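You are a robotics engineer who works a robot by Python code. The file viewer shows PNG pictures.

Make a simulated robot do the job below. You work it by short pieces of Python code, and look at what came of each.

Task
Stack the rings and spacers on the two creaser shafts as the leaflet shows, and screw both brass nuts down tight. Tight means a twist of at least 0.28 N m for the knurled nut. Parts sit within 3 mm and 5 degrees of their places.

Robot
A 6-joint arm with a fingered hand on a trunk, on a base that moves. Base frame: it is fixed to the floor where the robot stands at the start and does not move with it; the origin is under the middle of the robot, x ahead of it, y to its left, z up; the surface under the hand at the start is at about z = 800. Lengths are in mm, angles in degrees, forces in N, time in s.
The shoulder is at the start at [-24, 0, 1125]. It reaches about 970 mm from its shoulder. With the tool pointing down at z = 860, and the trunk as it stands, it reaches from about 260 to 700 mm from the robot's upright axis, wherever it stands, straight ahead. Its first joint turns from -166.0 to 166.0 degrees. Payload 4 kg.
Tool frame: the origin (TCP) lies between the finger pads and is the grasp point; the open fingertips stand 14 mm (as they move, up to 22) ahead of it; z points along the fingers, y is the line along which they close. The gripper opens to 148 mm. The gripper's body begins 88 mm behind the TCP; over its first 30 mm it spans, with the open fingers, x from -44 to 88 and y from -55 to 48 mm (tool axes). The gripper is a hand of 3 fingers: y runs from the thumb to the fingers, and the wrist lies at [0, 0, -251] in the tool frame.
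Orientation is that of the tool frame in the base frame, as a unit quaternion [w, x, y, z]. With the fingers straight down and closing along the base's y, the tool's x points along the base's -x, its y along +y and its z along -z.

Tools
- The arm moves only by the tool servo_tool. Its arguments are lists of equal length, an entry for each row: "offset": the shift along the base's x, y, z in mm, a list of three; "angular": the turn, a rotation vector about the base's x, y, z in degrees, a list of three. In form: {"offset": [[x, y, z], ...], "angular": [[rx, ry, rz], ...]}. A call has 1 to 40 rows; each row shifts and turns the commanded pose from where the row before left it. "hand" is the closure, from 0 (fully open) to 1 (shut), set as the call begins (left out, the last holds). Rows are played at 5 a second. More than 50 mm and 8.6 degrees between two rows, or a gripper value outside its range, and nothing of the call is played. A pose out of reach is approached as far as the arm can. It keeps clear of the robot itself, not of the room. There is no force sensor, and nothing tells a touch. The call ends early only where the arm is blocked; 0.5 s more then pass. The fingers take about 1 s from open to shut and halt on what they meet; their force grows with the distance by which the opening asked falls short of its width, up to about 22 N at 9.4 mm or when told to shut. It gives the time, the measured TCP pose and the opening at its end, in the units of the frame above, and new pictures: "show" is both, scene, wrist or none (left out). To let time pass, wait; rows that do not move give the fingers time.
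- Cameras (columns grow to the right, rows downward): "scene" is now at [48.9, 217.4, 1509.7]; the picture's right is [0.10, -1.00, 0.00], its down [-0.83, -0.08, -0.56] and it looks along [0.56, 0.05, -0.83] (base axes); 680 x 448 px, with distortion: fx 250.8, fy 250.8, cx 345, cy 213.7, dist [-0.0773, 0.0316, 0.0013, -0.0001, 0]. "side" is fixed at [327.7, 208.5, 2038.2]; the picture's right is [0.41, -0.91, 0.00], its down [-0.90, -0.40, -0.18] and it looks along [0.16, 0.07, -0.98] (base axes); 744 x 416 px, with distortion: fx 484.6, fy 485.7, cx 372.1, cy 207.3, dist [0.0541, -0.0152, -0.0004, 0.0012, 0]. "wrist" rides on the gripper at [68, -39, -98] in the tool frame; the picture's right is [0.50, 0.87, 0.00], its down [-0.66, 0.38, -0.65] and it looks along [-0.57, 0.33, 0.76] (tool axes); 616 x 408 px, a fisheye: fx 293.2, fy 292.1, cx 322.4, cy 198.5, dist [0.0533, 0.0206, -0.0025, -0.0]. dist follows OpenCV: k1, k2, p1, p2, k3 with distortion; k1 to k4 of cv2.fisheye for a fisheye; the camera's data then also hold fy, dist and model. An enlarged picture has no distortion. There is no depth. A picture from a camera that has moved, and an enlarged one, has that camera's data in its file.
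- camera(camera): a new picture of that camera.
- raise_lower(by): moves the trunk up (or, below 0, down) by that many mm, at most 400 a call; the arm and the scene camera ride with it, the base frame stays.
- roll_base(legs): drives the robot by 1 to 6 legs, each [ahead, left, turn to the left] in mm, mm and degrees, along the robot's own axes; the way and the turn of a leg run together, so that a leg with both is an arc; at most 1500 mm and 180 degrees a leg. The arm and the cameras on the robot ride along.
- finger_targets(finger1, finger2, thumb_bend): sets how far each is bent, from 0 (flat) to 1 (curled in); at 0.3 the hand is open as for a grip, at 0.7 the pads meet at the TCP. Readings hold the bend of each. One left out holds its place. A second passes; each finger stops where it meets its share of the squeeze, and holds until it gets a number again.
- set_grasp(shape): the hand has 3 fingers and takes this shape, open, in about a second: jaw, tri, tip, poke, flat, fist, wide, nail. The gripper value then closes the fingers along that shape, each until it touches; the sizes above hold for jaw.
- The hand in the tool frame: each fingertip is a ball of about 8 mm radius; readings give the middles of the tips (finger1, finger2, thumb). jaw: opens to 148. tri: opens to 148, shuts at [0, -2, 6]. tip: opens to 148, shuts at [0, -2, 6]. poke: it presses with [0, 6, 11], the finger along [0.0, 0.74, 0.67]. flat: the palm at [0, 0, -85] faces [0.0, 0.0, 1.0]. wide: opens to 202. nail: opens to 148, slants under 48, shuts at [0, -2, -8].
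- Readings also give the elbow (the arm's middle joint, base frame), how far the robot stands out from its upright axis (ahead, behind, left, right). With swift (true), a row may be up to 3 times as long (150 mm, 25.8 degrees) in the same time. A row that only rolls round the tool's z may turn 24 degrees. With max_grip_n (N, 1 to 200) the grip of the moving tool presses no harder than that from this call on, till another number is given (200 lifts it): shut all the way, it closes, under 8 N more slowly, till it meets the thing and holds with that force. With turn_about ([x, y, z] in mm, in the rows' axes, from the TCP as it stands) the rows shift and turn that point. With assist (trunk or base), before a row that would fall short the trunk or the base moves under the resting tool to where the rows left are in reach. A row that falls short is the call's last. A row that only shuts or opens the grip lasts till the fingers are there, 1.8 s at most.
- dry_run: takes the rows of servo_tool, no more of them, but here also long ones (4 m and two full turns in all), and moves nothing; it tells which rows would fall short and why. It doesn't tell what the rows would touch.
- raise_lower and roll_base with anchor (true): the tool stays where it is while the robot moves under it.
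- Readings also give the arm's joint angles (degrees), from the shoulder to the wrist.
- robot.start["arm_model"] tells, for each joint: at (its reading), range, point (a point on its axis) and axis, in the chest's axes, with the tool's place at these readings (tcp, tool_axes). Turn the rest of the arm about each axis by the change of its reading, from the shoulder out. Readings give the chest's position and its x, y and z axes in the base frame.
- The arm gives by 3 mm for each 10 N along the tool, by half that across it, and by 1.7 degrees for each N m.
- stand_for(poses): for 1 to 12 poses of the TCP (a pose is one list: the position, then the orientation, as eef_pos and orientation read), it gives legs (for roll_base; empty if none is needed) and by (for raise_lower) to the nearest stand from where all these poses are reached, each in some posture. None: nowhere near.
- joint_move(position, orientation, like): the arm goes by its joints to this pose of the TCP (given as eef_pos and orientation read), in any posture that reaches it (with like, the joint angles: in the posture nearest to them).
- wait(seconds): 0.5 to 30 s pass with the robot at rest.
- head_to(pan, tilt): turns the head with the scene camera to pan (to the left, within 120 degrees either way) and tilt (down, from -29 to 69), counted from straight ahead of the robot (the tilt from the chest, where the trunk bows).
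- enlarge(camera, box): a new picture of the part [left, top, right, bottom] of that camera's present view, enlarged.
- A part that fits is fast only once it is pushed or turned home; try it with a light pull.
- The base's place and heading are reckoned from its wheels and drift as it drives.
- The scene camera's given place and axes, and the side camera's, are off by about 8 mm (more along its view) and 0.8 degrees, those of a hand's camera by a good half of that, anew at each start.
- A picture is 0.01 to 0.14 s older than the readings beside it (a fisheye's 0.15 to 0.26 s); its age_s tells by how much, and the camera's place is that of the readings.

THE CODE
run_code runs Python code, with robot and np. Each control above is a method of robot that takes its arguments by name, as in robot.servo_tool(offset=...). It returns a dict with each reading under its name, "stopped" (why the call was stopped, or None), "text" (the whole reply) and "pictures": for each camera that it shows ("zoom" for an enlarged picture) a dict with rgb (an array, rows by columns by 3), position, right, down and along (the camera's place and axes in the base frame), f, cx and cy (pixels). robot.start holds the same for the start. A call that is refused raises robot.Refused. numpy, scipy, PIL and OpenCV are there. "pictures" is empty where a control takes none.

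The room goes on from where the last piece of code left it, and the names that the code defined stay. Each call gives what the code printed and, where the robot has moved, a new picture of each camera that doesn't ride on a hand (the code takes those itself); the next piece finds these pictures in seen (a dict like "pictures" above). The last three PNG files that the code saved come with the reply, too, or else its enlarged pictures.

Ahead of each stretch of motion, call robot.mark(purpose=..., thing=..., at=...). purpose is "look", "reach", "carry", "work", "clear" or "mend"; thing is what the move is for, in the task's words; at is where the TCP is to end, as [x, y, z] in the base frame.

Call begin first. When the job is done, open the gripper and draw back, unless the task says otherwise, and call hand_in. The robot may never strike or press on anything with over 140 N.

Request:
begin()

```text
The code runs in /workdir/runs/start0.
t: 0.0
eef_pos: [302.0, 170.7, 1152.7]
orientation: [0.0, -0.001, 1.0, 0.0]
gripper_width: 148.0
shape: jaw
bend: [0.3, 0.3, 0.3]
fingertips: [[71.4, 40.9, 7.0], [-70.4, 41.2, 5.8], [-0.2, -82.1, 6.2]]
joint angles: [-30.8, -7.4, 0.0, 113.3, -4.2, 67.6, -57.8]
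elbow: [16.1, -5.3, 1497.6]
trunk travel left (down, up): [-275.0, 42.0]
robot x, y, heading: [-3.1, -0.2, -0.0]
stands out: [383.0, 278.0, 334.0, 260.0]
chest position: [-54.1, 0.4, 1129.6]
chest axes: [[0.9912, 0.0, -0.1322], [0.0, 1.0, 0.0], [0.1322, 0.0, 0.9912]]
head pan, tilt: [5.5, 56.0]
at 0 s; pictures: scene, side
```

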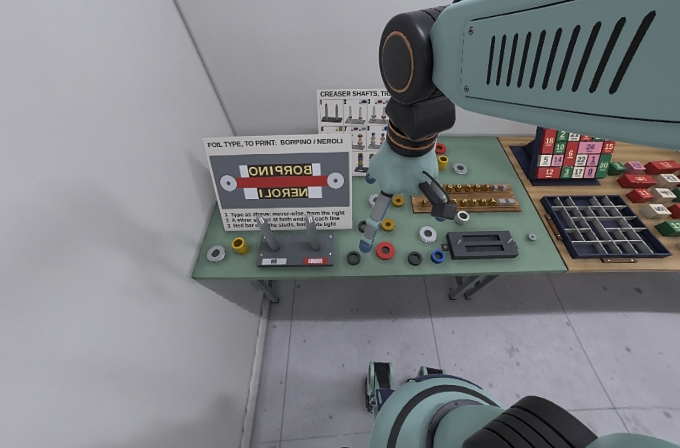

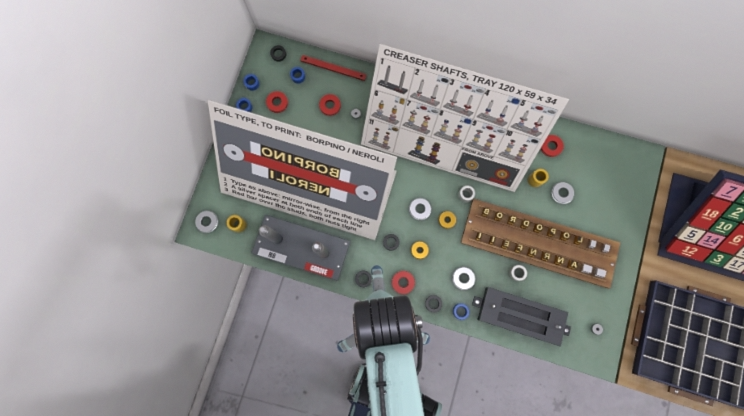

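```python
import cv2, json
from PIL import Image
print(robot.start.keys())
print(json.dumps(robot.start['arm_model'],default=str))
def z(cam,box,name):
    r=robot.enlarge(camera=cam,box=box)
    p=r['pictures']['zoom']
    Image.fromarray(p['rgb']).save(name)
    print(p['rgb'].shape,{k:v for k,v in p.items() if k!='rgb'})
    return p
a=z('side',[355,35,575,200],'a.png')
b=z('side',[180,170,420,310],'b.png')
c=z('side',[360,160,620,350],'c.png')
```

```text
dict_keys(['stopped', 'text', 't', 'eef_pos', 'orientation', 'gripper_width', 'shape', 'bend', 'fingertips', 'joint angles', 'elbow', 'trunk travel left (down, up)', 'robot x, y, heading', 'stands out', 'chest position', 'chest axes', 'head pan, tilt', 'pictures', 'arm_model'])
{"at": [-30.83, -7.36, 0.0, 113.29, -4.21, 67.59, -57.78], "range": [[-164.0, 164.0], [-84.0, 118.0], [0.0, 0.0], [2.0, 147.0], [-164.0, 164.0], [-115.0, 115.0], [-172.0, 172.0]], "point": [[30.0, 0.0, -167.5], [30.0, 0.0, 0.0], [17.6, -7.4, 111.4], [21.2, -5.3, 376.2], [121.5, 54.6, 382.4], [315.5, 170.4, 317.9], [324.8, 170.4, 248.5]], "axis": [[0.0, 0.0, -1.0], [-0.5125, 0.8587, 0.0], [0.0, 0.0, 0.0], [-0.5125, 0.8587, 0.0], [0.8257, 0.4929, -0.2744], [-0.5285, 0.846, -0.0706], [0.1323, 0.0, -0.9912]], "slides": [false, false, false, false, false, false, false], "tcp": [348.7, 170.4, 69.4], "tool_axes": [[-0.9912, 0.0001, -0.1323], [0.0001, 1.0, 0.0], [0.1323, 0.0, -0.9912]]}
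(417, 744, 3) {'position': array([ 327.7,  208.5, 2038.2]), 'right': array([ 0.4086, -0.9127,  0.    ]), 'down': array([-0.8986, -0.4023, -0.1754]), 'along': array([ 0.1601,  0.0717, -0.9845]), 'f': 1235.1, 'cx': 137.8, 'cy': 435.0, 'age_s': 0.077}
(417, 744, 3) {'position': array([ 327.7,  208.5, 2038.2]), 'right': array([ 0.4086, -0.9127,  0.    ]), 'down': array([-0.8986, -0.4023, -0.1754]), 'along': array([ 0.1601,  0.0717, -0.9845]), 'f': 1450.2, 'cx': 585.7, 'cy': 111.2, 'age_s': 0.077}
(417, 744, 3) {'position': array([ 327.7,  208.5, 2038.2]), 'right': array([ 0.4086, -0.9127,  0.    ]), 'down': array([-0.8986, -0.4023, -0.1754]), 'along': array([ 0.1601,  0.0717, -0.9845]), 'f': 1069.3, 'cx': 115.8, 'cy': 103.9, 'age_s': 0.077}
at 0 s; pictures: a.png, b.png, c.png
```

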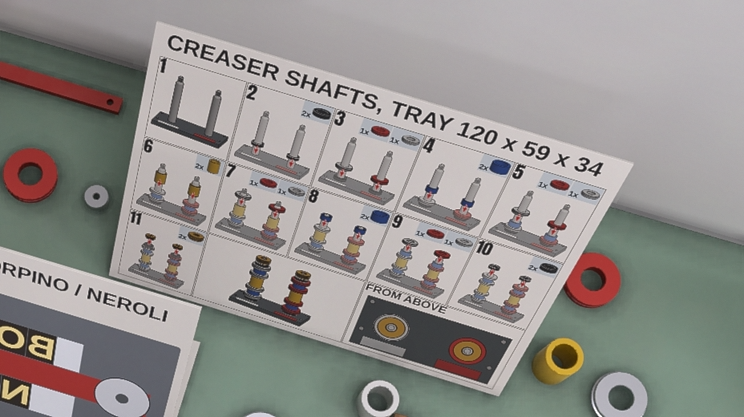

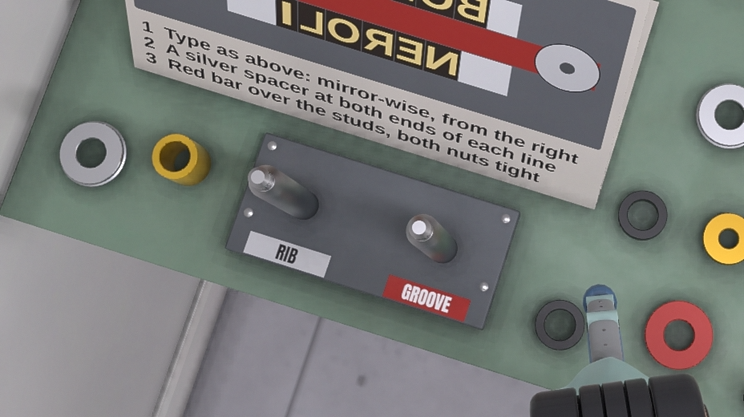

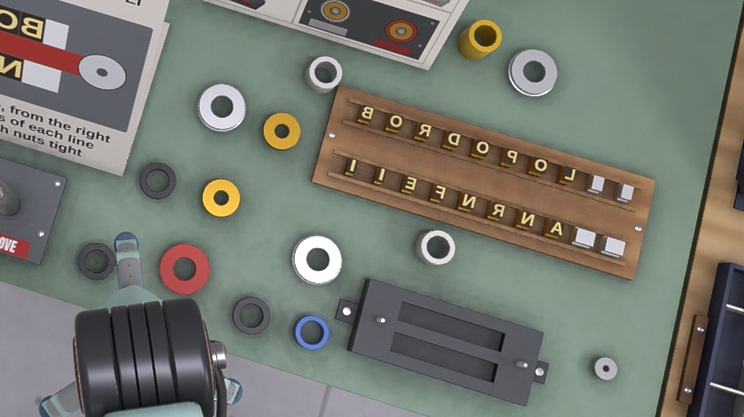

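```python
a=z('side',[365,50,489,120],'a.png')
b=z('side',[445,70,569,140],'b.png')
c=z('side',[360,95,484,165],'c.png')
```

```text
(417, 744, 3) {'position': array([ 327.7,  208.5, 2038.2]), 'right': array([ 0.4086, -0.9127,  0.    ]), 'down': array([-0.8986, -0.4023, -0.1754]), 'along': array([ 0.1601,  0.0717, -0.9845]), 'f': 2912.0, 'cx': 44.2, 'cy': 937.4, 'age_s': 0.077}
(417, 744, 3) {'position': array([ 327.7,  208.5, 2038.2]), 'right': array([ 0.4086, -0.9127,  0.    ]), 'down': array([-0.8986, -0.4023, -0.1754]), 'along': array([ 0.1601,  0.0717, -0.9845]), 'f': 2895.3, 'cx': -426.4, 'cy': 813.6, 'age_s': 0.077}
(417, 744, 3) {'position': array([ 327.7,  208.5, 2038.2]), 'right': array([ 0.4086, -0.9127,  0.    ]), 'down': array([-0.8986, -0.4023, -0.1754]), 'along': array([ 0.1601,  0.0717, -0.9845]), 'f': 2898.6, 'cx': 74.9, 'cy': 668.0, 'age_s': 0.077}
at 0 s; pictures: a.png, b.png, c.png
```

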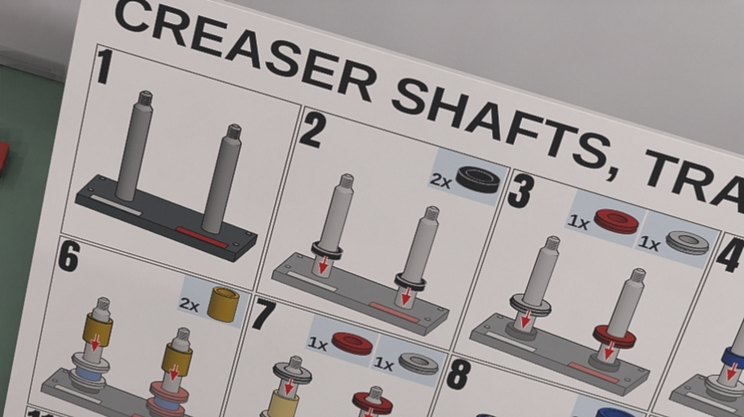

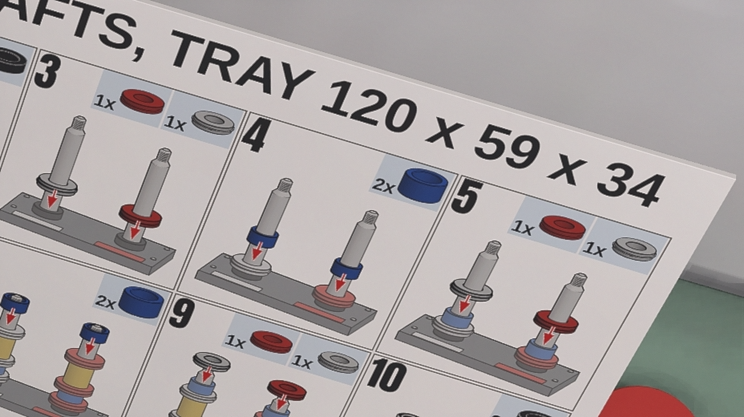

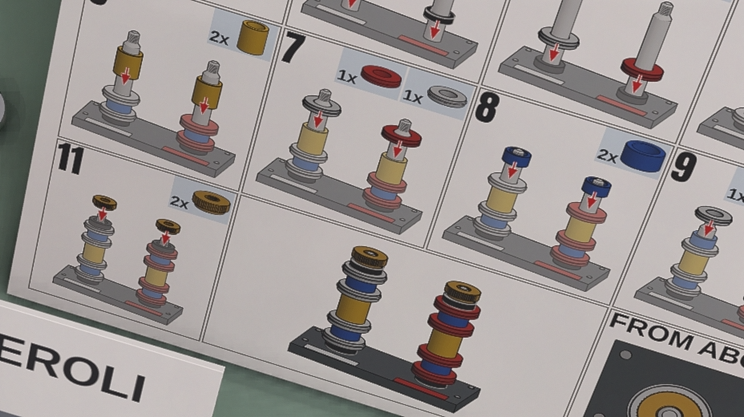

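```python
a=z('side',[430,115,554,190],'a.png')
b=z('side',[385,120,470,175],'b.png')
c=z('side',[220,25,390,135],'c.png')
```

```text
(417, 744, 3) {'position': array([ 327.7,  208.5, 2038.2]), 'right': array([ 0.4086, -0.9127,  0.    ]), 'down': array([-0.8986, -0.4023, -0.1754]), 'along': array([ 0.1601,  0.0717, -0.9845]), 'f': 2705.3, 'cx': -292.4, 'cy': 512.3, 'age_s': 0.077}
(417, 744, 3) {'position': array([ 327.7,  208.5, 2038.2]), 'right': array([ 0.4086, -0.9127,  0.    ]), 'down': array([-0.8986, -0.4023, -0.1754]), 'along': array([ 0.1601,  0.0717, -0.9845]), 'f': 3683.7, 'cx': -47.7, 'cy': 660.9, 'age_s': 0.077}
(417, 744, 3) {'position': array([ 327.7,  208.5, 2038.2]), 'right': array([ 0.4086, -0.9127,  0.    ]), 'down': array([-0.8986, -0.4023, -0.1754]), 'along': array([ 0.1601,  0.0717, -0.9845]), 'f': 1856.8, 'cx': 627.6, 'cy': 691.5, 'age_s': 0.077}
at 0 s; pictures: a.png, b.png, c.png
```

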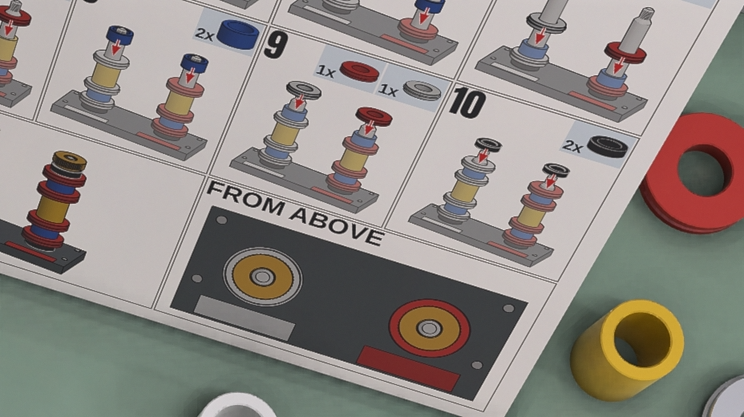

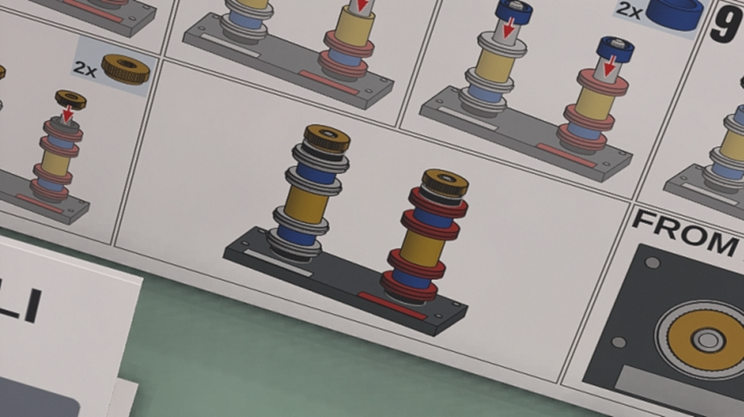

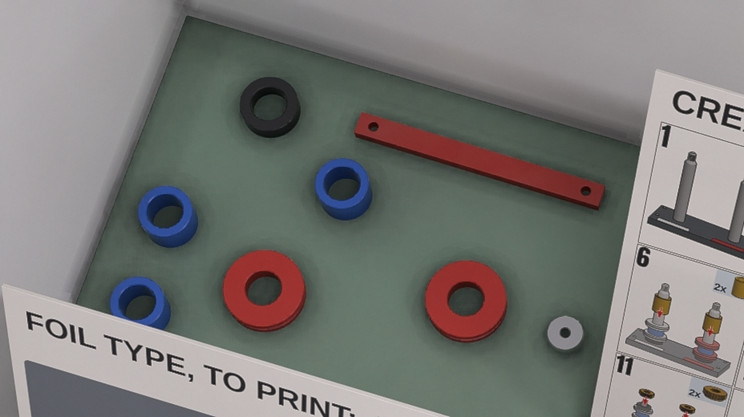

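```python
for k,v in robot.start['pictures'].items():
    print(k,{kk:vv for kk,vv in v.items() if kk!='rgb'})
a=z('scene',[190,195,350,290],'a.png')
b=z('scene',[335,185,495,280],'b.png')
c=z('scene',[180,80,480,280],'c.png')
```

```text
scene {'position': array([  48.9,  217.4, 1509.7]), 'right': array([ 0.0958, -0.9954,  0.    ]), 'down': array([-0.8251, -0.0794, -0.5593]), 'along': array([ 0.5568,  0.0536, -0.8289]), 'f': 250.8, 'cx': 345.0, 'cy': 213.7, 'fy': 250.8, 'dist': array([-0.0773,  0.0316,  0.0013, -0.0001,  0.    ]), 'model': 'radial', 'age_s': 0.041}
wrist {'position': array([ 232.9,  130.5, 1250.4]), 'right': array([-5.001e-01,  8.660e-01,  7.000e-04]), 'down': array([0.6557, 0.3782, 0.6536]), 'along': array([ 0.5656,  0.3273, -0.7569]), 'f': 293.2, 'cx': 322.4, 'cy': 198.5, 'fy': 292.1, 'dist': array([ 0.0533,  0.0206, -0.0025, -0.    ]), 'model': 'fisheye', 'age_s': 0.236}
side {'position': array([ 327.7,  208.5, 2038.2]), 'right': array([ 0.4086, -0.9127,  0.    ]), 'down': array([-0.8986, -0.4023, -0.1754]), 'along': array([ 0.1601,  0.0717, -0.9845]), 'f': 484.6, 'cx': 372.1, 'cy': 207.3, 'fy': 485.7, 'dist': array([ 0.0541, -0.0152, -0.0004,  0.0012,  0.    ]), 'model': 'radial', 'age_s': 0.077}
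(449, 680, 3) {'position': array([  48.9,  217.4, 1509.7]), 'right': array([ 0.0958, -0.9954,  0.    ]), 'down': array([-0.8251, -0.0794, -0.5593]), 'along': array([ 0.5568,  0.0536, -0.8289]), 'f': 1035.0, 'cx': 659.2, 'cy': 102.5, 'age_s': 0.041}
(449, 680, 3) {'position': array([  48.9,  217.4, 1509.7]), 'right': array([ 0.0958, -0.9954,  0.    ]), 'down': array([-0.8251, -0.0794, -0.5593]), 'along': array([ 0.5568,  0.0536, -0.8289]), 'f': 1037.7, 'cx': 41.4, 'cy': 144.8, 'age_s': 0.041}
(449, 680, 3) {'position': array([  48.9,  217.4, 1509.7]), 'right': array([ 0.0958, -0.9954,  0.    ]), 'down': array([-0.8251, -0.0794, -0.5593]), 'along': array([ 0.5568,  0.0536, -0.8289]), 'f': 541.0, 'cx': 374.4, 'cy': 301.7, 'age_s': 0.041}
at 0 s; pictures: a.png, b.png, c.png
```

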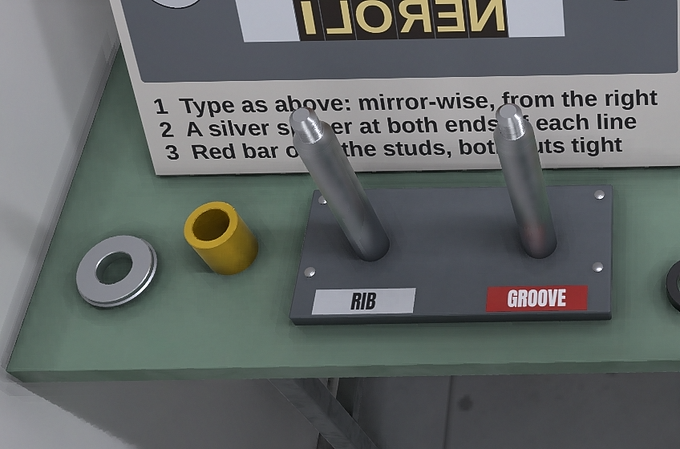

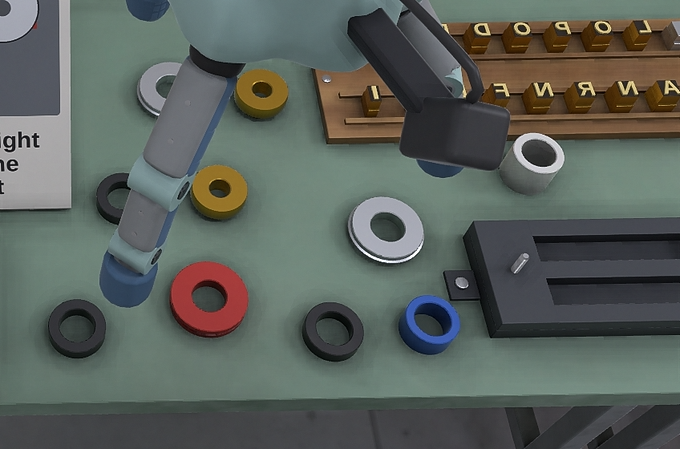

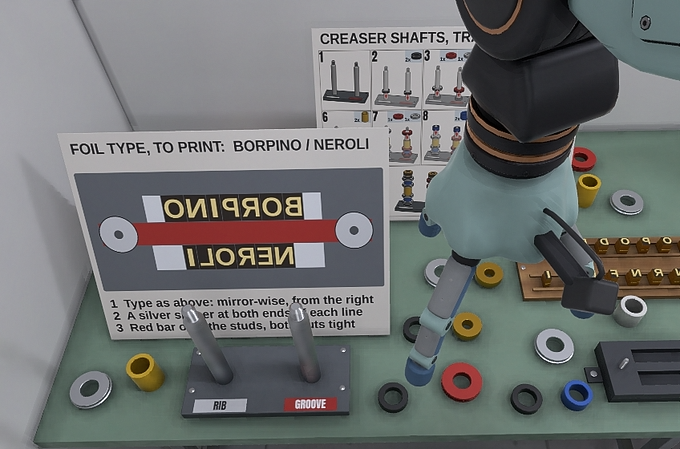

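```python
from scipy.spatial.transform import Rotation as Rot
from scipy.optimize import least_squares
def camR(p):
    R=np.array([p['right'],p['down'],p['along']],float)
    u,s,vt=np.linalg.svd(R); return u@vt
def ray(p,uv):
    uv=np.asarray(uv,float).reshape(-1,1,2)
    K=np.array([[p['f'],0,p['cx']],[0,p.get('fy',p['f']),p['cy']],[0,0,1.]])
    if p.get('model')=='fisheye': n=cv2.fisheye.undistortPoints(uv,K,np.array(p['dist'],float))
    elif p.get('model')=='radial': n=cv2.undistortPointsIter(uv,K,np.array(p['dist'],float),None,None,(3,50,1e-9))
    else: n=(uv-[p['cx'],p['cy']])/p['f']
    n=n.reshape(-1,2); d=np.c_[n,np.ones(len(n))]@camR(p)
    return d/np.linalg.norm(d,axis=1)[:,None]
def proj(p,X):
    X=np.asarray(X,float).reshape(-1,3); c=(X-p['position'])@camR(p).T
    K=np.array([[p['f'],0,p['cx']],[0,p.get('fy',p['f']),p['cy']],[0,0,1.]])
    if p.get('model')=='fisheye': return cv2.fisheye.projectPoints(c.reshape(-1,1,3),np.zeros(3),np.zeros(3),K,np.array(p['dist'],float))[0].reshape(-1,2)
    if p.get('model')=='radial': return cv2.projectPoints(c,np.zeros(3),np.zeros(3),K,np.array(p['dist'],float))[0].reshape(-1,2)
    return c[:,:2]/c[:,2:]*p['f']+[p['cx'],p['cy']]
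def onz(p,uv,zz):
    d=ray(p,uv); return p['position']+d*((zz-p['position'][2])/d[:,2])[:,None]
def tri(obs):
    A=np.zeros((3,3));b=np.zeros(3)
    for p,uv in obs:
        d=ray(p,uv)[0];M=np.eye(3)-np.outer(d,d);A+=M;b+=M@p['position']
    X=np.linalg.solve(A,b)
    return X,[np.linalg.norm(np.cross(ray(p,uv)[0],X-p['position'])) for p,uv in obs]
S0=robot.start['pictures']['side'];C0=robot.start['pictures']['scene'];W0=robot.start['pictures']['wrist']
sidepx=dict(s1=(206,221),s2=(420,208),s3=(464,278),s4=(563,192),r1=(403,282),r2=(277,102),r3=(329,104),r4=(553,145),k1=(391,242),k2=(362,279),k3=(433,303),k4=(278,53),b1=(461,311),b2=(251,82),b3=(298,75),b4=(244,104),y1=(235,223),y2=(540,177),n1=(447,219),n2=(420,249),w1=(467,193),w2=(519,272))
for k,v in sidepx.items(): print(k,onz(S0,v,810).round(0))
Image.fromarray(W0['rgb']).resize((1232,816),Image.LANCZOS).save('a.png')
np.set_printoptions(suppress=True,precision=2,linewidth=160)
# triangulate
print(tri([(S0,(206,221)),(b if False else a,(115,267))]))
```

```text
s1 [[322. 670. 810.]]
s2 [[576. 185. 810.]]
s3 [[458.  15. 810.]]
s4 [[ 764. -133.  810.]]
r1 [[386. 150. 810.]]
r2 [[683. 646. 810.]]
r3 [[735. 517. 810.]]
r4 [[871. -66. 810.]]
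k1 [[465. 218. 810.]]
k2 [[351. 247. 810.]]
k3 [[370.  62. 810.]]
k4 [[810. 704. 810.]]
b1 [[380.  -8. 810.]]
b2 [[705. 733. 810.]]
b3 [[775. 628. 810.]]
b4 [[642. 723. 810.]]
y1 [[347. 601. 810.]]
y2 [[777. -66. 810.]]
n1 [[578. 111. 810.]]
n2 [[479. 143. 810.]]
w1 [[662.  90. 810.]]
w2 [[ 528. -104.  810.]]
(array([327.94, 655.85, 816.8 ]), [np.float64(12.232607257896458), np.float64(12.232607257896454)])
at 0 s; pictures: a.png
```

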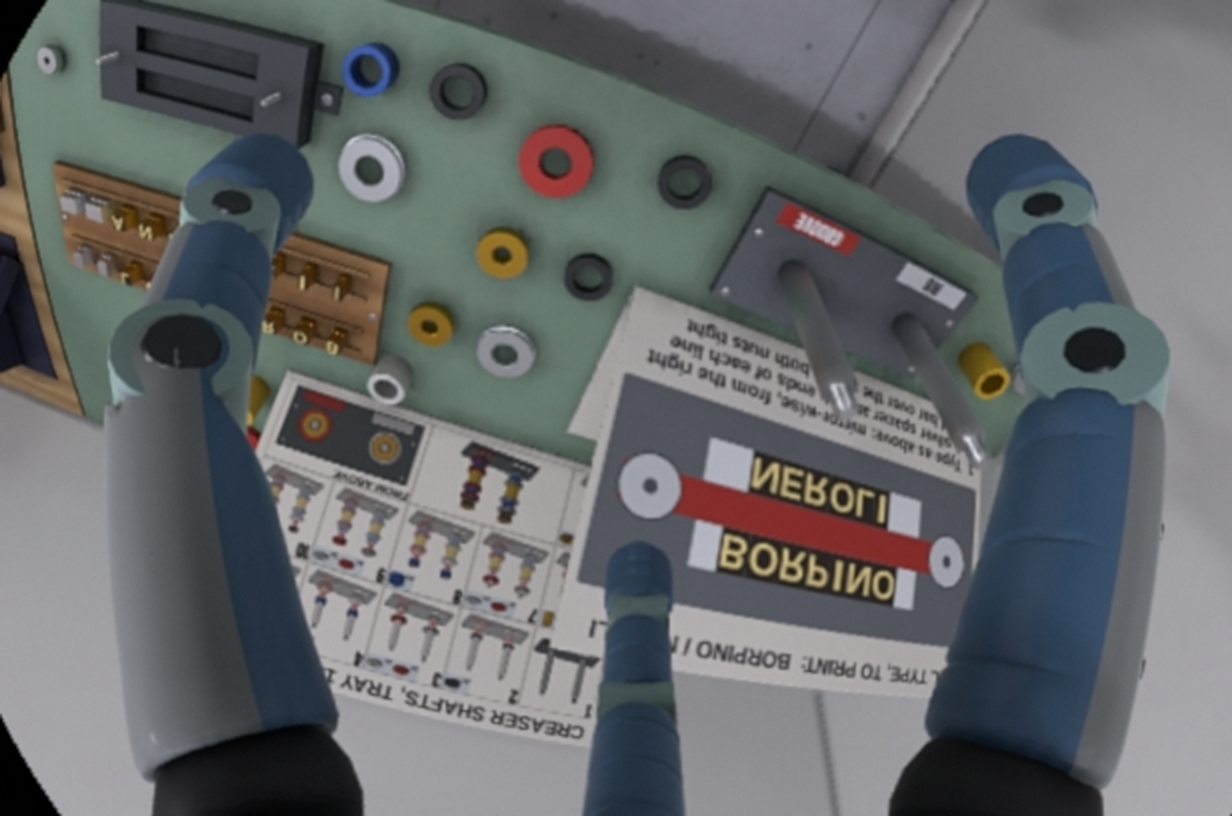

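```python
Zs=z('side',[240,205,364,285],'a.png')
Zc=z('scene',[240,205,350,275],'b.png')
Zw=z('wrist',[345,85,505,245],'c.png')
```

```text
(417, 744, 3) {'position': array([ 327.7,  208.5, 2038.2]), 'right': array([ 0.41, -0.91,  0.  ]), 'down': array([-0.9 , -0.4 , -0.18]), 'along': array([ 0.16,  0.07, -0.98]), 'f': 2533.7, 'cx': 737.4, 'cy': 12.1, 'age_s': 0.077}
(449, 680, 3) {'position': array([  48.9,  217.4, 1509.7]), 'right': array([ 0.1, -1. ,  0. ]), 'down': array([-0.83, -0.08, -0.56]), 'along': array([ 0.56,  0.05, -0.83]), 'f': 1526.5, 'cx': 649.4, 'cy': 62.2, 'age_s': 0.041}
(616, 616, 3) {'position': array([ 232.9,  130.5, 1250.4]), 'right': array([-0.5 ,  0.87,  0.  ]), 'down': array([0.66, 0.38, 0.65]), 'along': array([ 0.57,  0.33, -0.76]), 'f': 942.4, 'cx': -73.0, 'cy': 438.1, 'age_s': 0.236}
at 0 s; pictures: a.png, b.png, c.png
```

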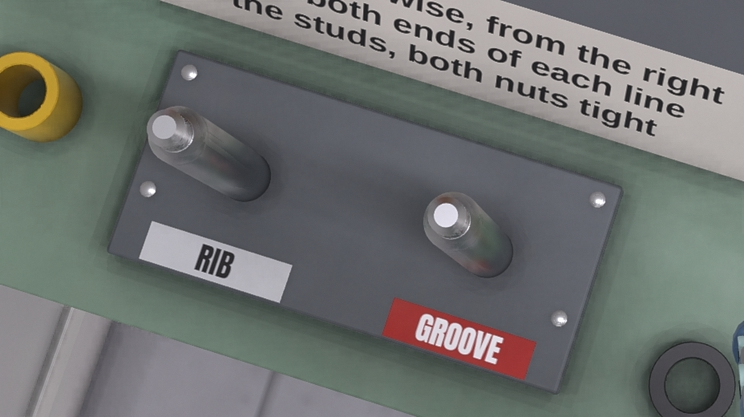

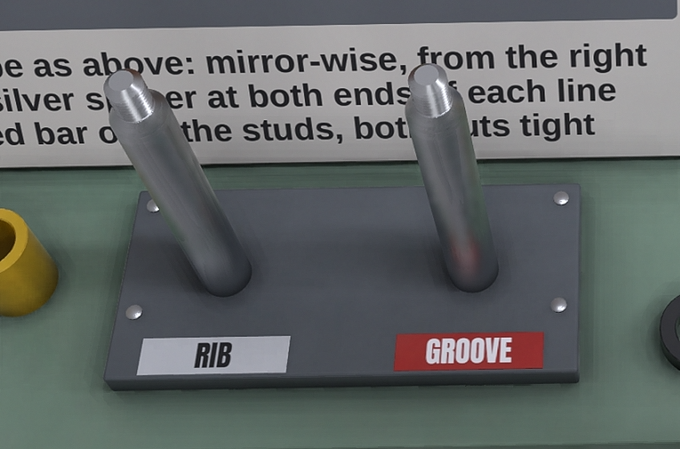

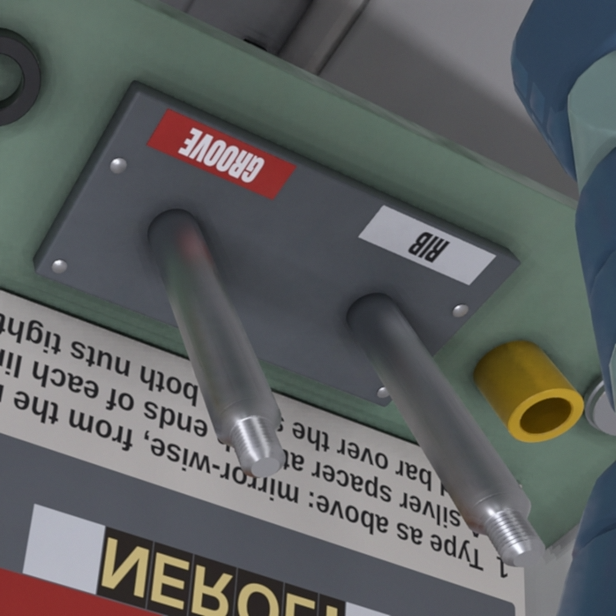

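```python
def zoom(cam,box):
    return robot.enlarge(camera=cam,box=[int(round(v)) for v in box])['pictures']['zoom']
SZ={}
for k,(u,v) in sidepx.items():
    SZ[k]=zoom('side',[u-35,v-30,u+35,v+30])
def crop(p,uv,h):
    im=p['rgb'];u,v=int(round(uv[0])),int(round(uv[1]))
    pad=np.pad(im,((h,h),(h,h),(0,0)))
    u=min(max(u,0),im.shape[1]);v=min(max(v,0),im.shape[0])
    return pad[v:v+2*h,u:u+2*h]
def sheet(ims,n,name,labels=None):
    h=max(i.shape[0] for i in ims);w=max(i.shape[1] for i in ims)
    rows=(len(ims)+n-1)//n;S=np.zeros((rows*h,n*w,3),np.uint8)
    for i,im in enumerate(ims):
        im=np.ascontiguousarray(im).copy()
        if labels: cv2.putText(im,str(labels[i]),(3,16),0,0.55,(255,255,0),1)
        S[(i//n)*h:(i//n)*h+im.shape[0],(i%n)*w:(i%n)*w+im.shape[1]]=im
    Image.fromarray(S).save(name)
P0={k:onz(S0,v,810)[0] for k,v in sidepx.items()}
sheet([crop(SZ[k],proj(SZ[k],P0[k])[0],110) for k in SZ],6,'a.png',list(SZ))
CZ={}
for k in ['s1','s3','s4','r1','r4','k1','k2','k3','b1','y1','y2','n1','n2','w2','s2']:
    u,v=proj(C0,P0[k])[0]
    CZ[k]=zoom('scene',[u-36,v-30,u+36,v+30])
sheet([crop(CZ[k],proj(CZ[k],P0[k])[0],130) for k in CZ],5,'b.png',list(CZ))
WZ={}
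for k in ['s2','s3','r1','k1','k2','k3','b1','y1','n1','n2','w1']:
    u,v=proj(W0,P0[k])[0]
    WZ[k]=zoom('wrist',[u-45,max(0,v-45),u+45,v+45])
sheet([crop(WZ[k],proj(WZ[k],P0[k])[0],170) for k in WZ],4,'c.png',list(WZ))
```

```text
at 0 s; pictures: a.png, b.png, c.png
```

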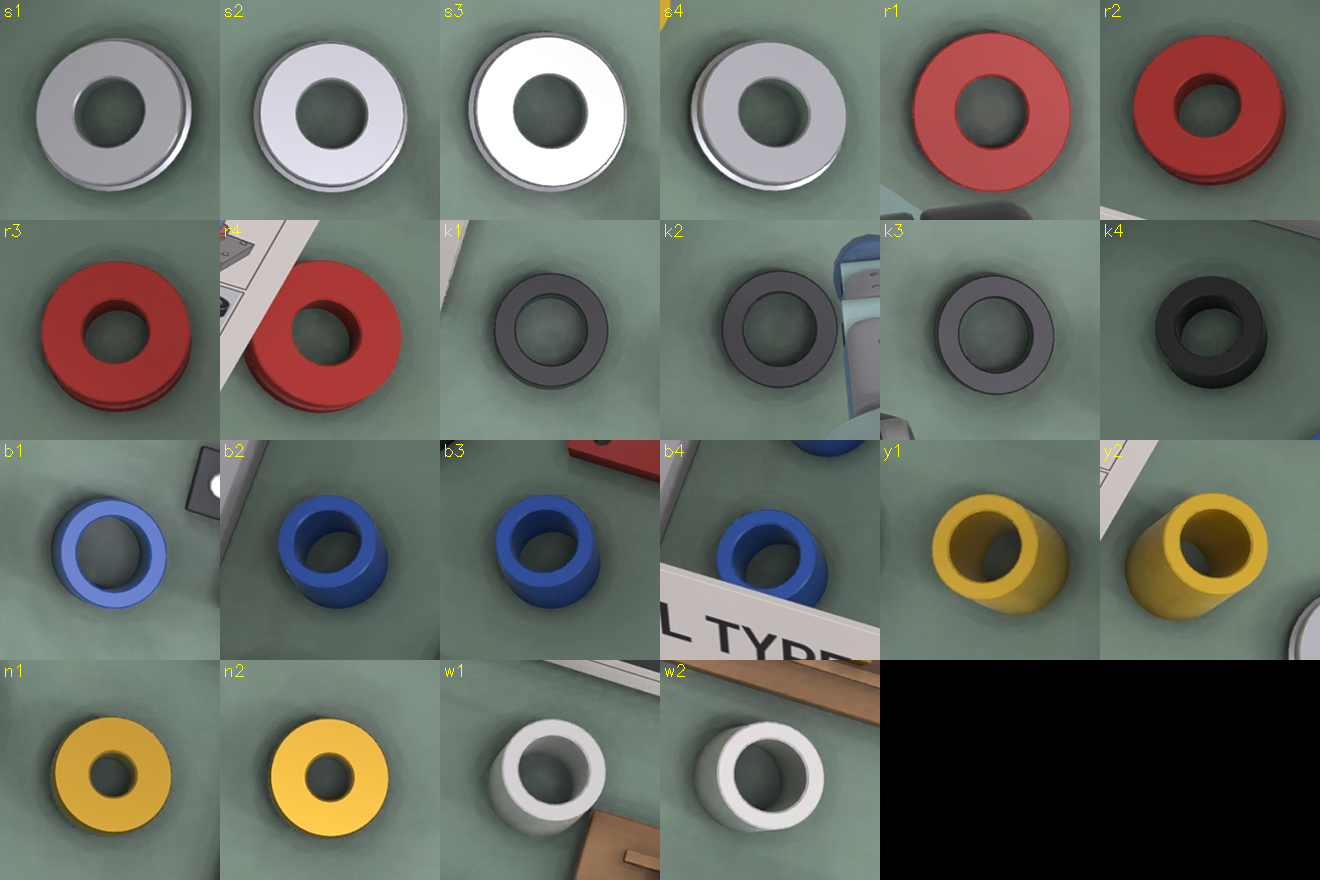

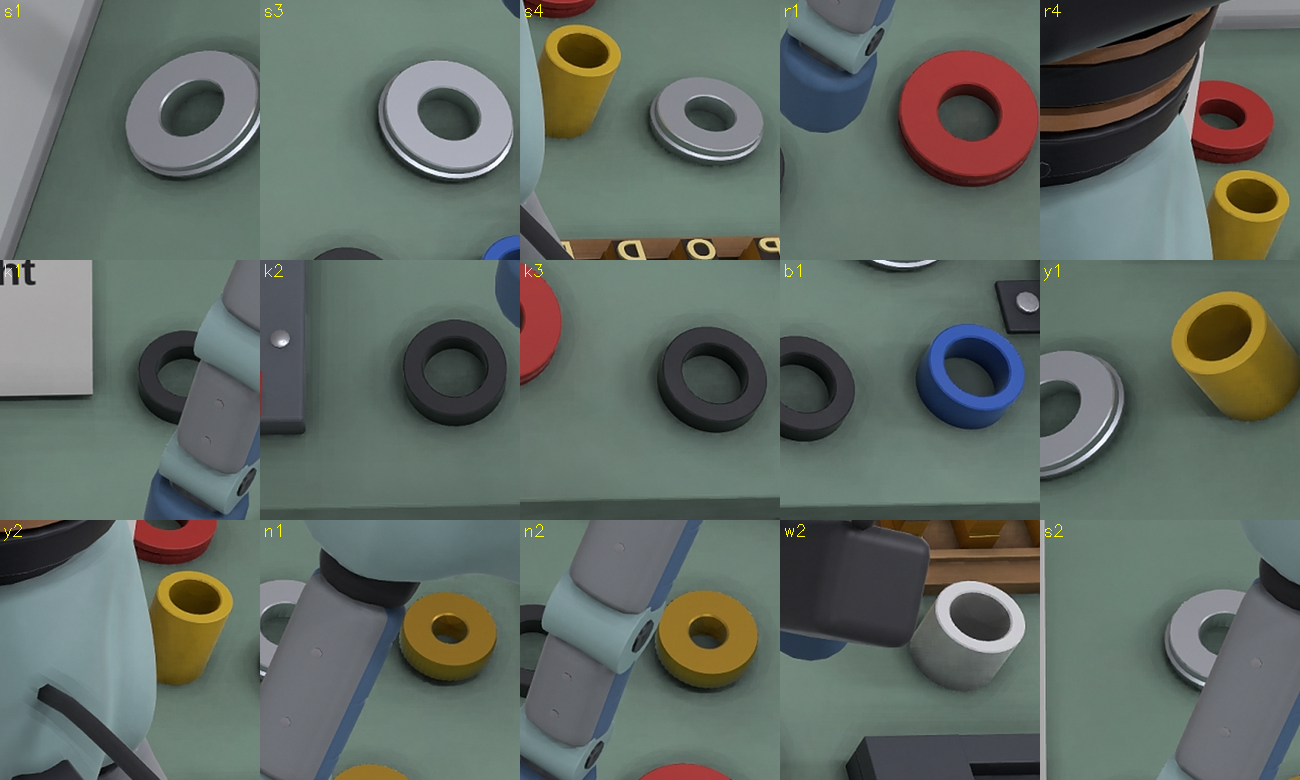

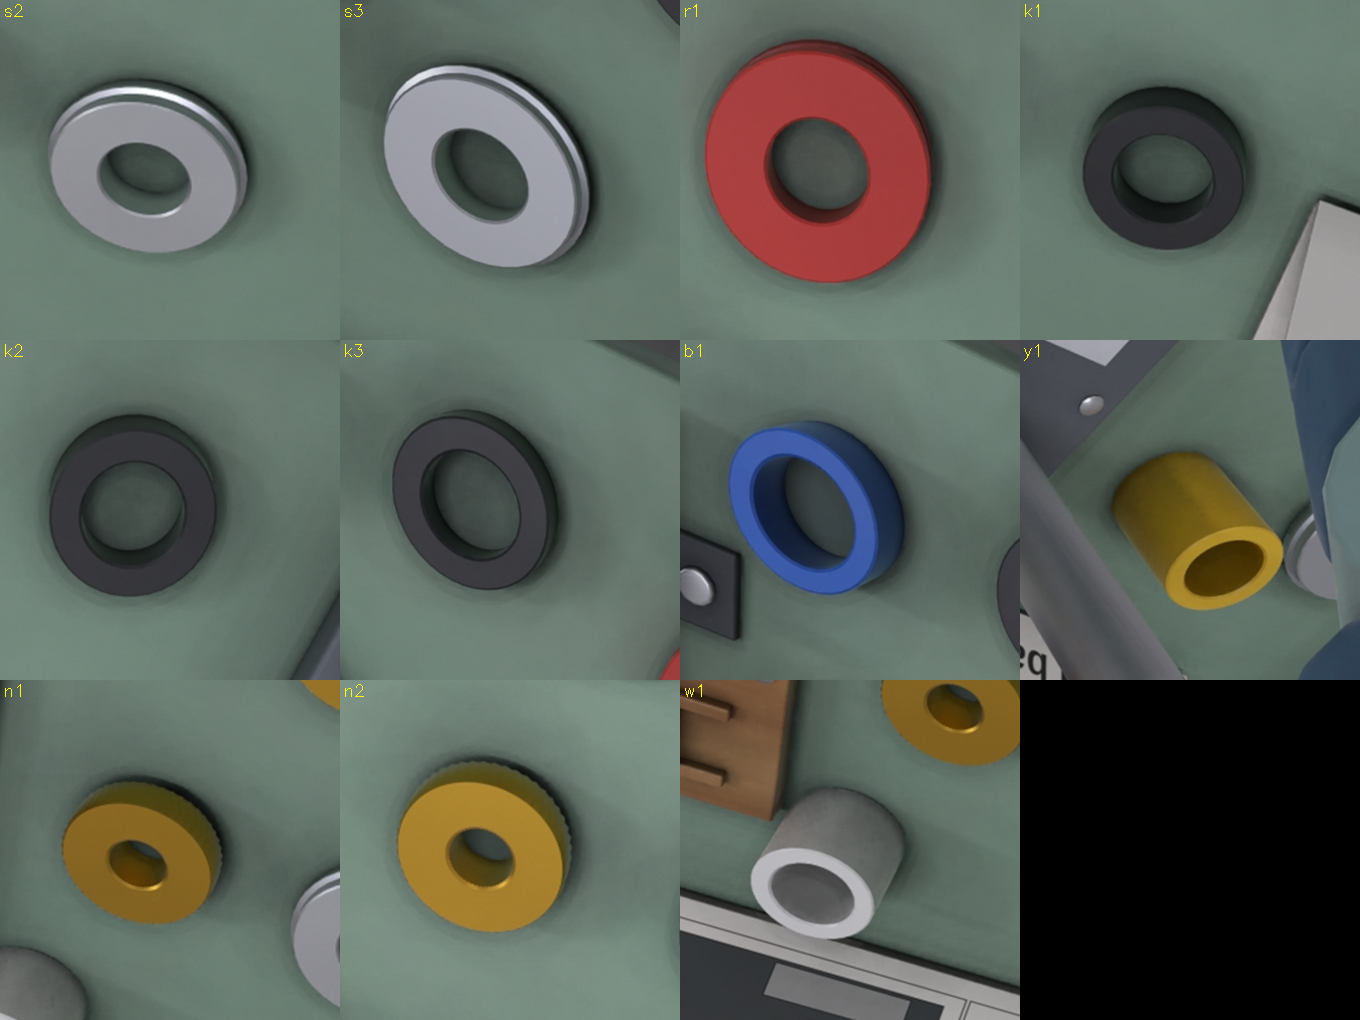

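```python
obs=[] # (camname,pic,pointname,uv)
def addsheet(cam,D,cell,n,pts):
    ks=list(D)
    for k,(u,v) in pts.items():
        i=ks.index(k);c=np.round(proj(D[k],P0[k])[0])
        obs.append((cam,D[k],k,c+np.array([u-(i%n)*cell-cell/2,v-(i//n)*cell-cell/2])))
addsheet('side',SZ,220,6,dict(s1=(110,112),s2=(332,114),s3=(550,111),s4=(774,112),r1=(992,112),r2=(1207,105),r3=(116,331),r4=(326,332),k1=(551,329),k2=(780,329),k3=(995,335),k4=(1208,325),b1=(113,553),b2=(327,541),b3=(544,541),b4=(766,554),y1=(985,547),y2=(1215,543),n1=(113,774),n2=(329,777),w1=(554,770),w2=(771,774)))
addsheet('scene',CZ,260,5,dict(s1=(192,108),s3=(449,113),s4=(710,113),r1=(969,112),r4=(1222,114),k2=(455,366),k3=(714,373),b1=(976,367),y1=(1219,332),y2=(196,597),n1=(449,628),n2=(708,632),w2=(980,616)))
addsheet('wrist',WZ,340,4,dict(s2=(144,178),s3=(480,175),r1=(817,170),k1=(1163,178),k2=(132,512),k3=(470,505),b1=(803,512),y1=(1224,568),n1=(137,864),n2=(480,857),w1=(812,893)))
pl=dict(rB=[(148,189),(134,312),(460,311)],rC=[(598,200),(561,198),(59,266)],rD=[(559,319),(559,305),(119,165)],RIB=[(163,127),(119,82),(527,557)],GRV=[(446,215),(427,76),(266,467)],
 l1=[(152,221),(143,339),(474,283)],l2=[(292,265),(290,336),(358,238)],l3=[(280,302),(287,372),(383,205)],l4=[(139,258),(136,375),(496,255)],
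 g1=[(395,297),(396,334),(275,199)],g2=[(536,342),(542,331),(147,145)],g3=[(525,381),(544,368),(168,109)],g4=[(383,336),(394,371),(295,166)])
for k,v in pl.items():
    for cam,p,uv in zip(['side','scene','wrist'],[Zs,Zc,Zw],v): obs.append((cam,p,k,np.array(uv,float)))
def corr(p,c):
    # c: 6 numbers, shift (mm) and rotation (deg) in the camera's own axes
    R=camR(p);q=dict(p);q['position']=np.array(p['position'])+np.array(c[:3])@R
    R2=Rot.from_rotvec(np.radians(c[3:6])).as_matrix().T@R
    q['right'],q['down'],q['along']=R2;return q
names=sorted({o[2] for o in obs});cams=['side','scene','wrist']
typ='srkbynw'
X0={}
for n in names:
    oo=[(o[1],o[3]) for o in obs if o[2]==n]
    X0[n]=tri(oo)[0] if len(oo)>1 else onz(*oo[0],810)[0]
def grp(n):
    if n in sidepx: return n[0]
    if n in('RIB','GRV'): return 'T'
    if n[0]=='r': return 'R'
    return 'L'
groups=sorted({grp(n) for n in names})
def unpack(x):
    cc={c:x[6*i:6*i+6] for i,c in enumerate(cams)}
    zz=dict(zip(groups,x[18:18+len(groups)]));o=18+len(groups)
    return cc,{n:np.r_[x[o+2*i:o+2*i+2],zz[grp(n)]] for i,n in enumerate(names)}
def res(x):
    cc,X=unpack(x);r=[]
    for cam,p,n,uv in obs: r+=list((proj(corr(p,cc[cam]),X[n])[0]-uv)/1.0)
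    for c in cams:
        s=0.55 if c=='wrist' else 1
        r+=list(cc[c]/(np.array([5,5,8,.5,.5,.5])*s))
    return np.array(r)
x0=np.r_[np.zeros(18),[np.mean([X0[n][2] for n in names if grp(n)==g]) for g in groups],np.concatenate([X0[n][:2] for n in names])]
sol=least_squares(res,x0,loss='soft_l1');CC,XX=unpack(sol.x)
print(CC,np.sqrt(np.mean(sol.fun**2)))
for n in names: print(n,XX[n])
```

```text
{'side': array([ 7.94,  2.37, -1.55,  0.11,  0.05, -0.12]), 'scene': array([-1.  ,  1.51, -0.66,  0.  , -0.98, -0.16]), 'wrist': array([ 0.8 ,  0.91,  1.62,  0.03, -0.45, -0.04])} 0.5429807581285898
GRV [373.46 350.4  998.94]
RIB [358.36 472.83 998.94]
b1 [382.8  -15.4  827.72]
b2 [705.83 721.21 827.72]
b3 [774.53 617.98 827.72]
b4 [638.73 708.99 827.72]
g1 [335.17 381.26 825.84]
g2 [343.96 310.77 825.84]
g3 [325.32 307.69 825.84]
g4 [316.78 378.19 825.84]
k1 [468.25 208.74 820.08]
k2 [355.94 234.42 820.08]
k3 [372.56  52.09 820.08]
k4 [810.7  694.3  820.08]
l1 [320.   502.82 825.84]
l2 [329.3  432.3  825.84]
l3 [310.85 429.54 825.84]
l4 [301.98 500.53 825.84]
n1 [578.29 101.9  825.24]
n2 [478.9  135.13 825.24]
r1 [388.94 140.85 820.08]
r2 [685.11 636.66 820.08]
r3 [736.13 504.89 820.08]
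r4 [870.16 -70.42 820.08]
rB [333.59 511.26 826.28]
rC [417.36 312.08 826.28]
rD [358.25 305.07 826.28]
s1 [324.3  657.49 820.15]
s2 [577.06 175.65 820.15]
s3 [460.53   8.02 820.15]
s4 [ 764.92 -139.99  820.15]
w1 [658.24  83.51 840.76]
w2 [ 525.98 -105.81  840.76]
y1 [349.81 580.21 854.78]
y2 [768.27 -64.84 854.78]
at 0 s; pictures: none, as the robot has not moved
```

```python
from scipy.ndimage import map_coordinates, gaussian_filter
def circ(c,r,n=72,a0=0,a1=360):
    t=np.radians(np.linspace(a0,a1,n,endpoint=False));return np.c_[c[0]+r*np.cos(t),c[1]+r*np.sin(t),np.full(n,c[2])]
def samp(img,uv):
    return np.stack([map_coordinates(img[...,i],[uv[...,1],uv[...,0]],order=1,mode='nearest') for i in range(3)],-1)
def radprof(p,c,rs):
    img=gaussian_filter(p['rgb'].astype(float),(0.7,0.7,0))
    v=np.array([samp(img,proj(p,circ(c,r))) for r in rs])
    return np.median(np.linalg.norm(np.gradient(v,axis=0),axis=2),axis=1)
from scipy.signal import find_peaks
rs=np.arange(4,36,0.1)
for cam,D,ks in [('wrist',WZ,['s2','s3','r1','k1','k2','b1','y1','n1','n2']),('side',SZ,['s2','s3','r1','r3','k1','k4','b1','b2','b3','y1','y2','n1','n2'])]:
    for k in ks:
        g=radprof(corr(D[k],CC[cam]),XX[k],rs);pk=find_peaks(g,prominence=g.max()*0.15)[0]
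        print(cam,k,2*rs[pk])
def draw(p,curves,scale=1,col=(0,255,0)):
    im=cv2.resize(p['rgb'],None,fx=scale,fy=scale,interpolation=cv2.INTER_CUBIC) if scale!=1 else p['rgb'].copy()
    im=np.ascontiguousarray(im)
    for c in curves:
        for u,v in (proj(p,c)+0.5)*scale-0.5:
            if 0<=u<im.shape[1]-1 and 0<=v<im.shape[0]-1: im[int(round(v)),int(round(u))]=col
    return im
Sc=corr(S0,CC['side']);Cc=corr(C0,CC['scene']);Wc=corr(W0,CC['wrist'])
Image.fromarray(S0['rgb']).resize((1488,832),Image.LANCZOS).save('a.png')
Image.fromarray(C0['rgb']).resize((1360,896),Image.LANCZOS).save('b.png')
```

```text
wrist s2 [25.6 52.6]
wrist s3 [26.4 52.6]
wrist r1 [25.4 56.6]
wrist k1 [25.8 41.6]
wrist k2 [18.8 24.6 26.  42.  46.4]
wrist b1 [26.  37.2]
wrist y1 [25.2 37.6]
wrist n1 [16.8 41.6]
wrist n2 [16.4 41.6]
side s2 [26.4 52.6]
side s3 [26.6 52.4]
side r1 [26.4 55.8]
side r3 [25.6 56.2]
side k1 [26.8 40.8]
side k4 [25.2 27.  41.4]
side b1 [26.8 36.4]
side b2 [25.8 37.4]
side b3 [25.8 37. ]
side y1 [25.6 37.6]
side y2 [25.8 37.4]
side n1 [17.8 42. ]
side n2 [17.8 42. ]
at 0 s; pictures: a.png, b.png
```

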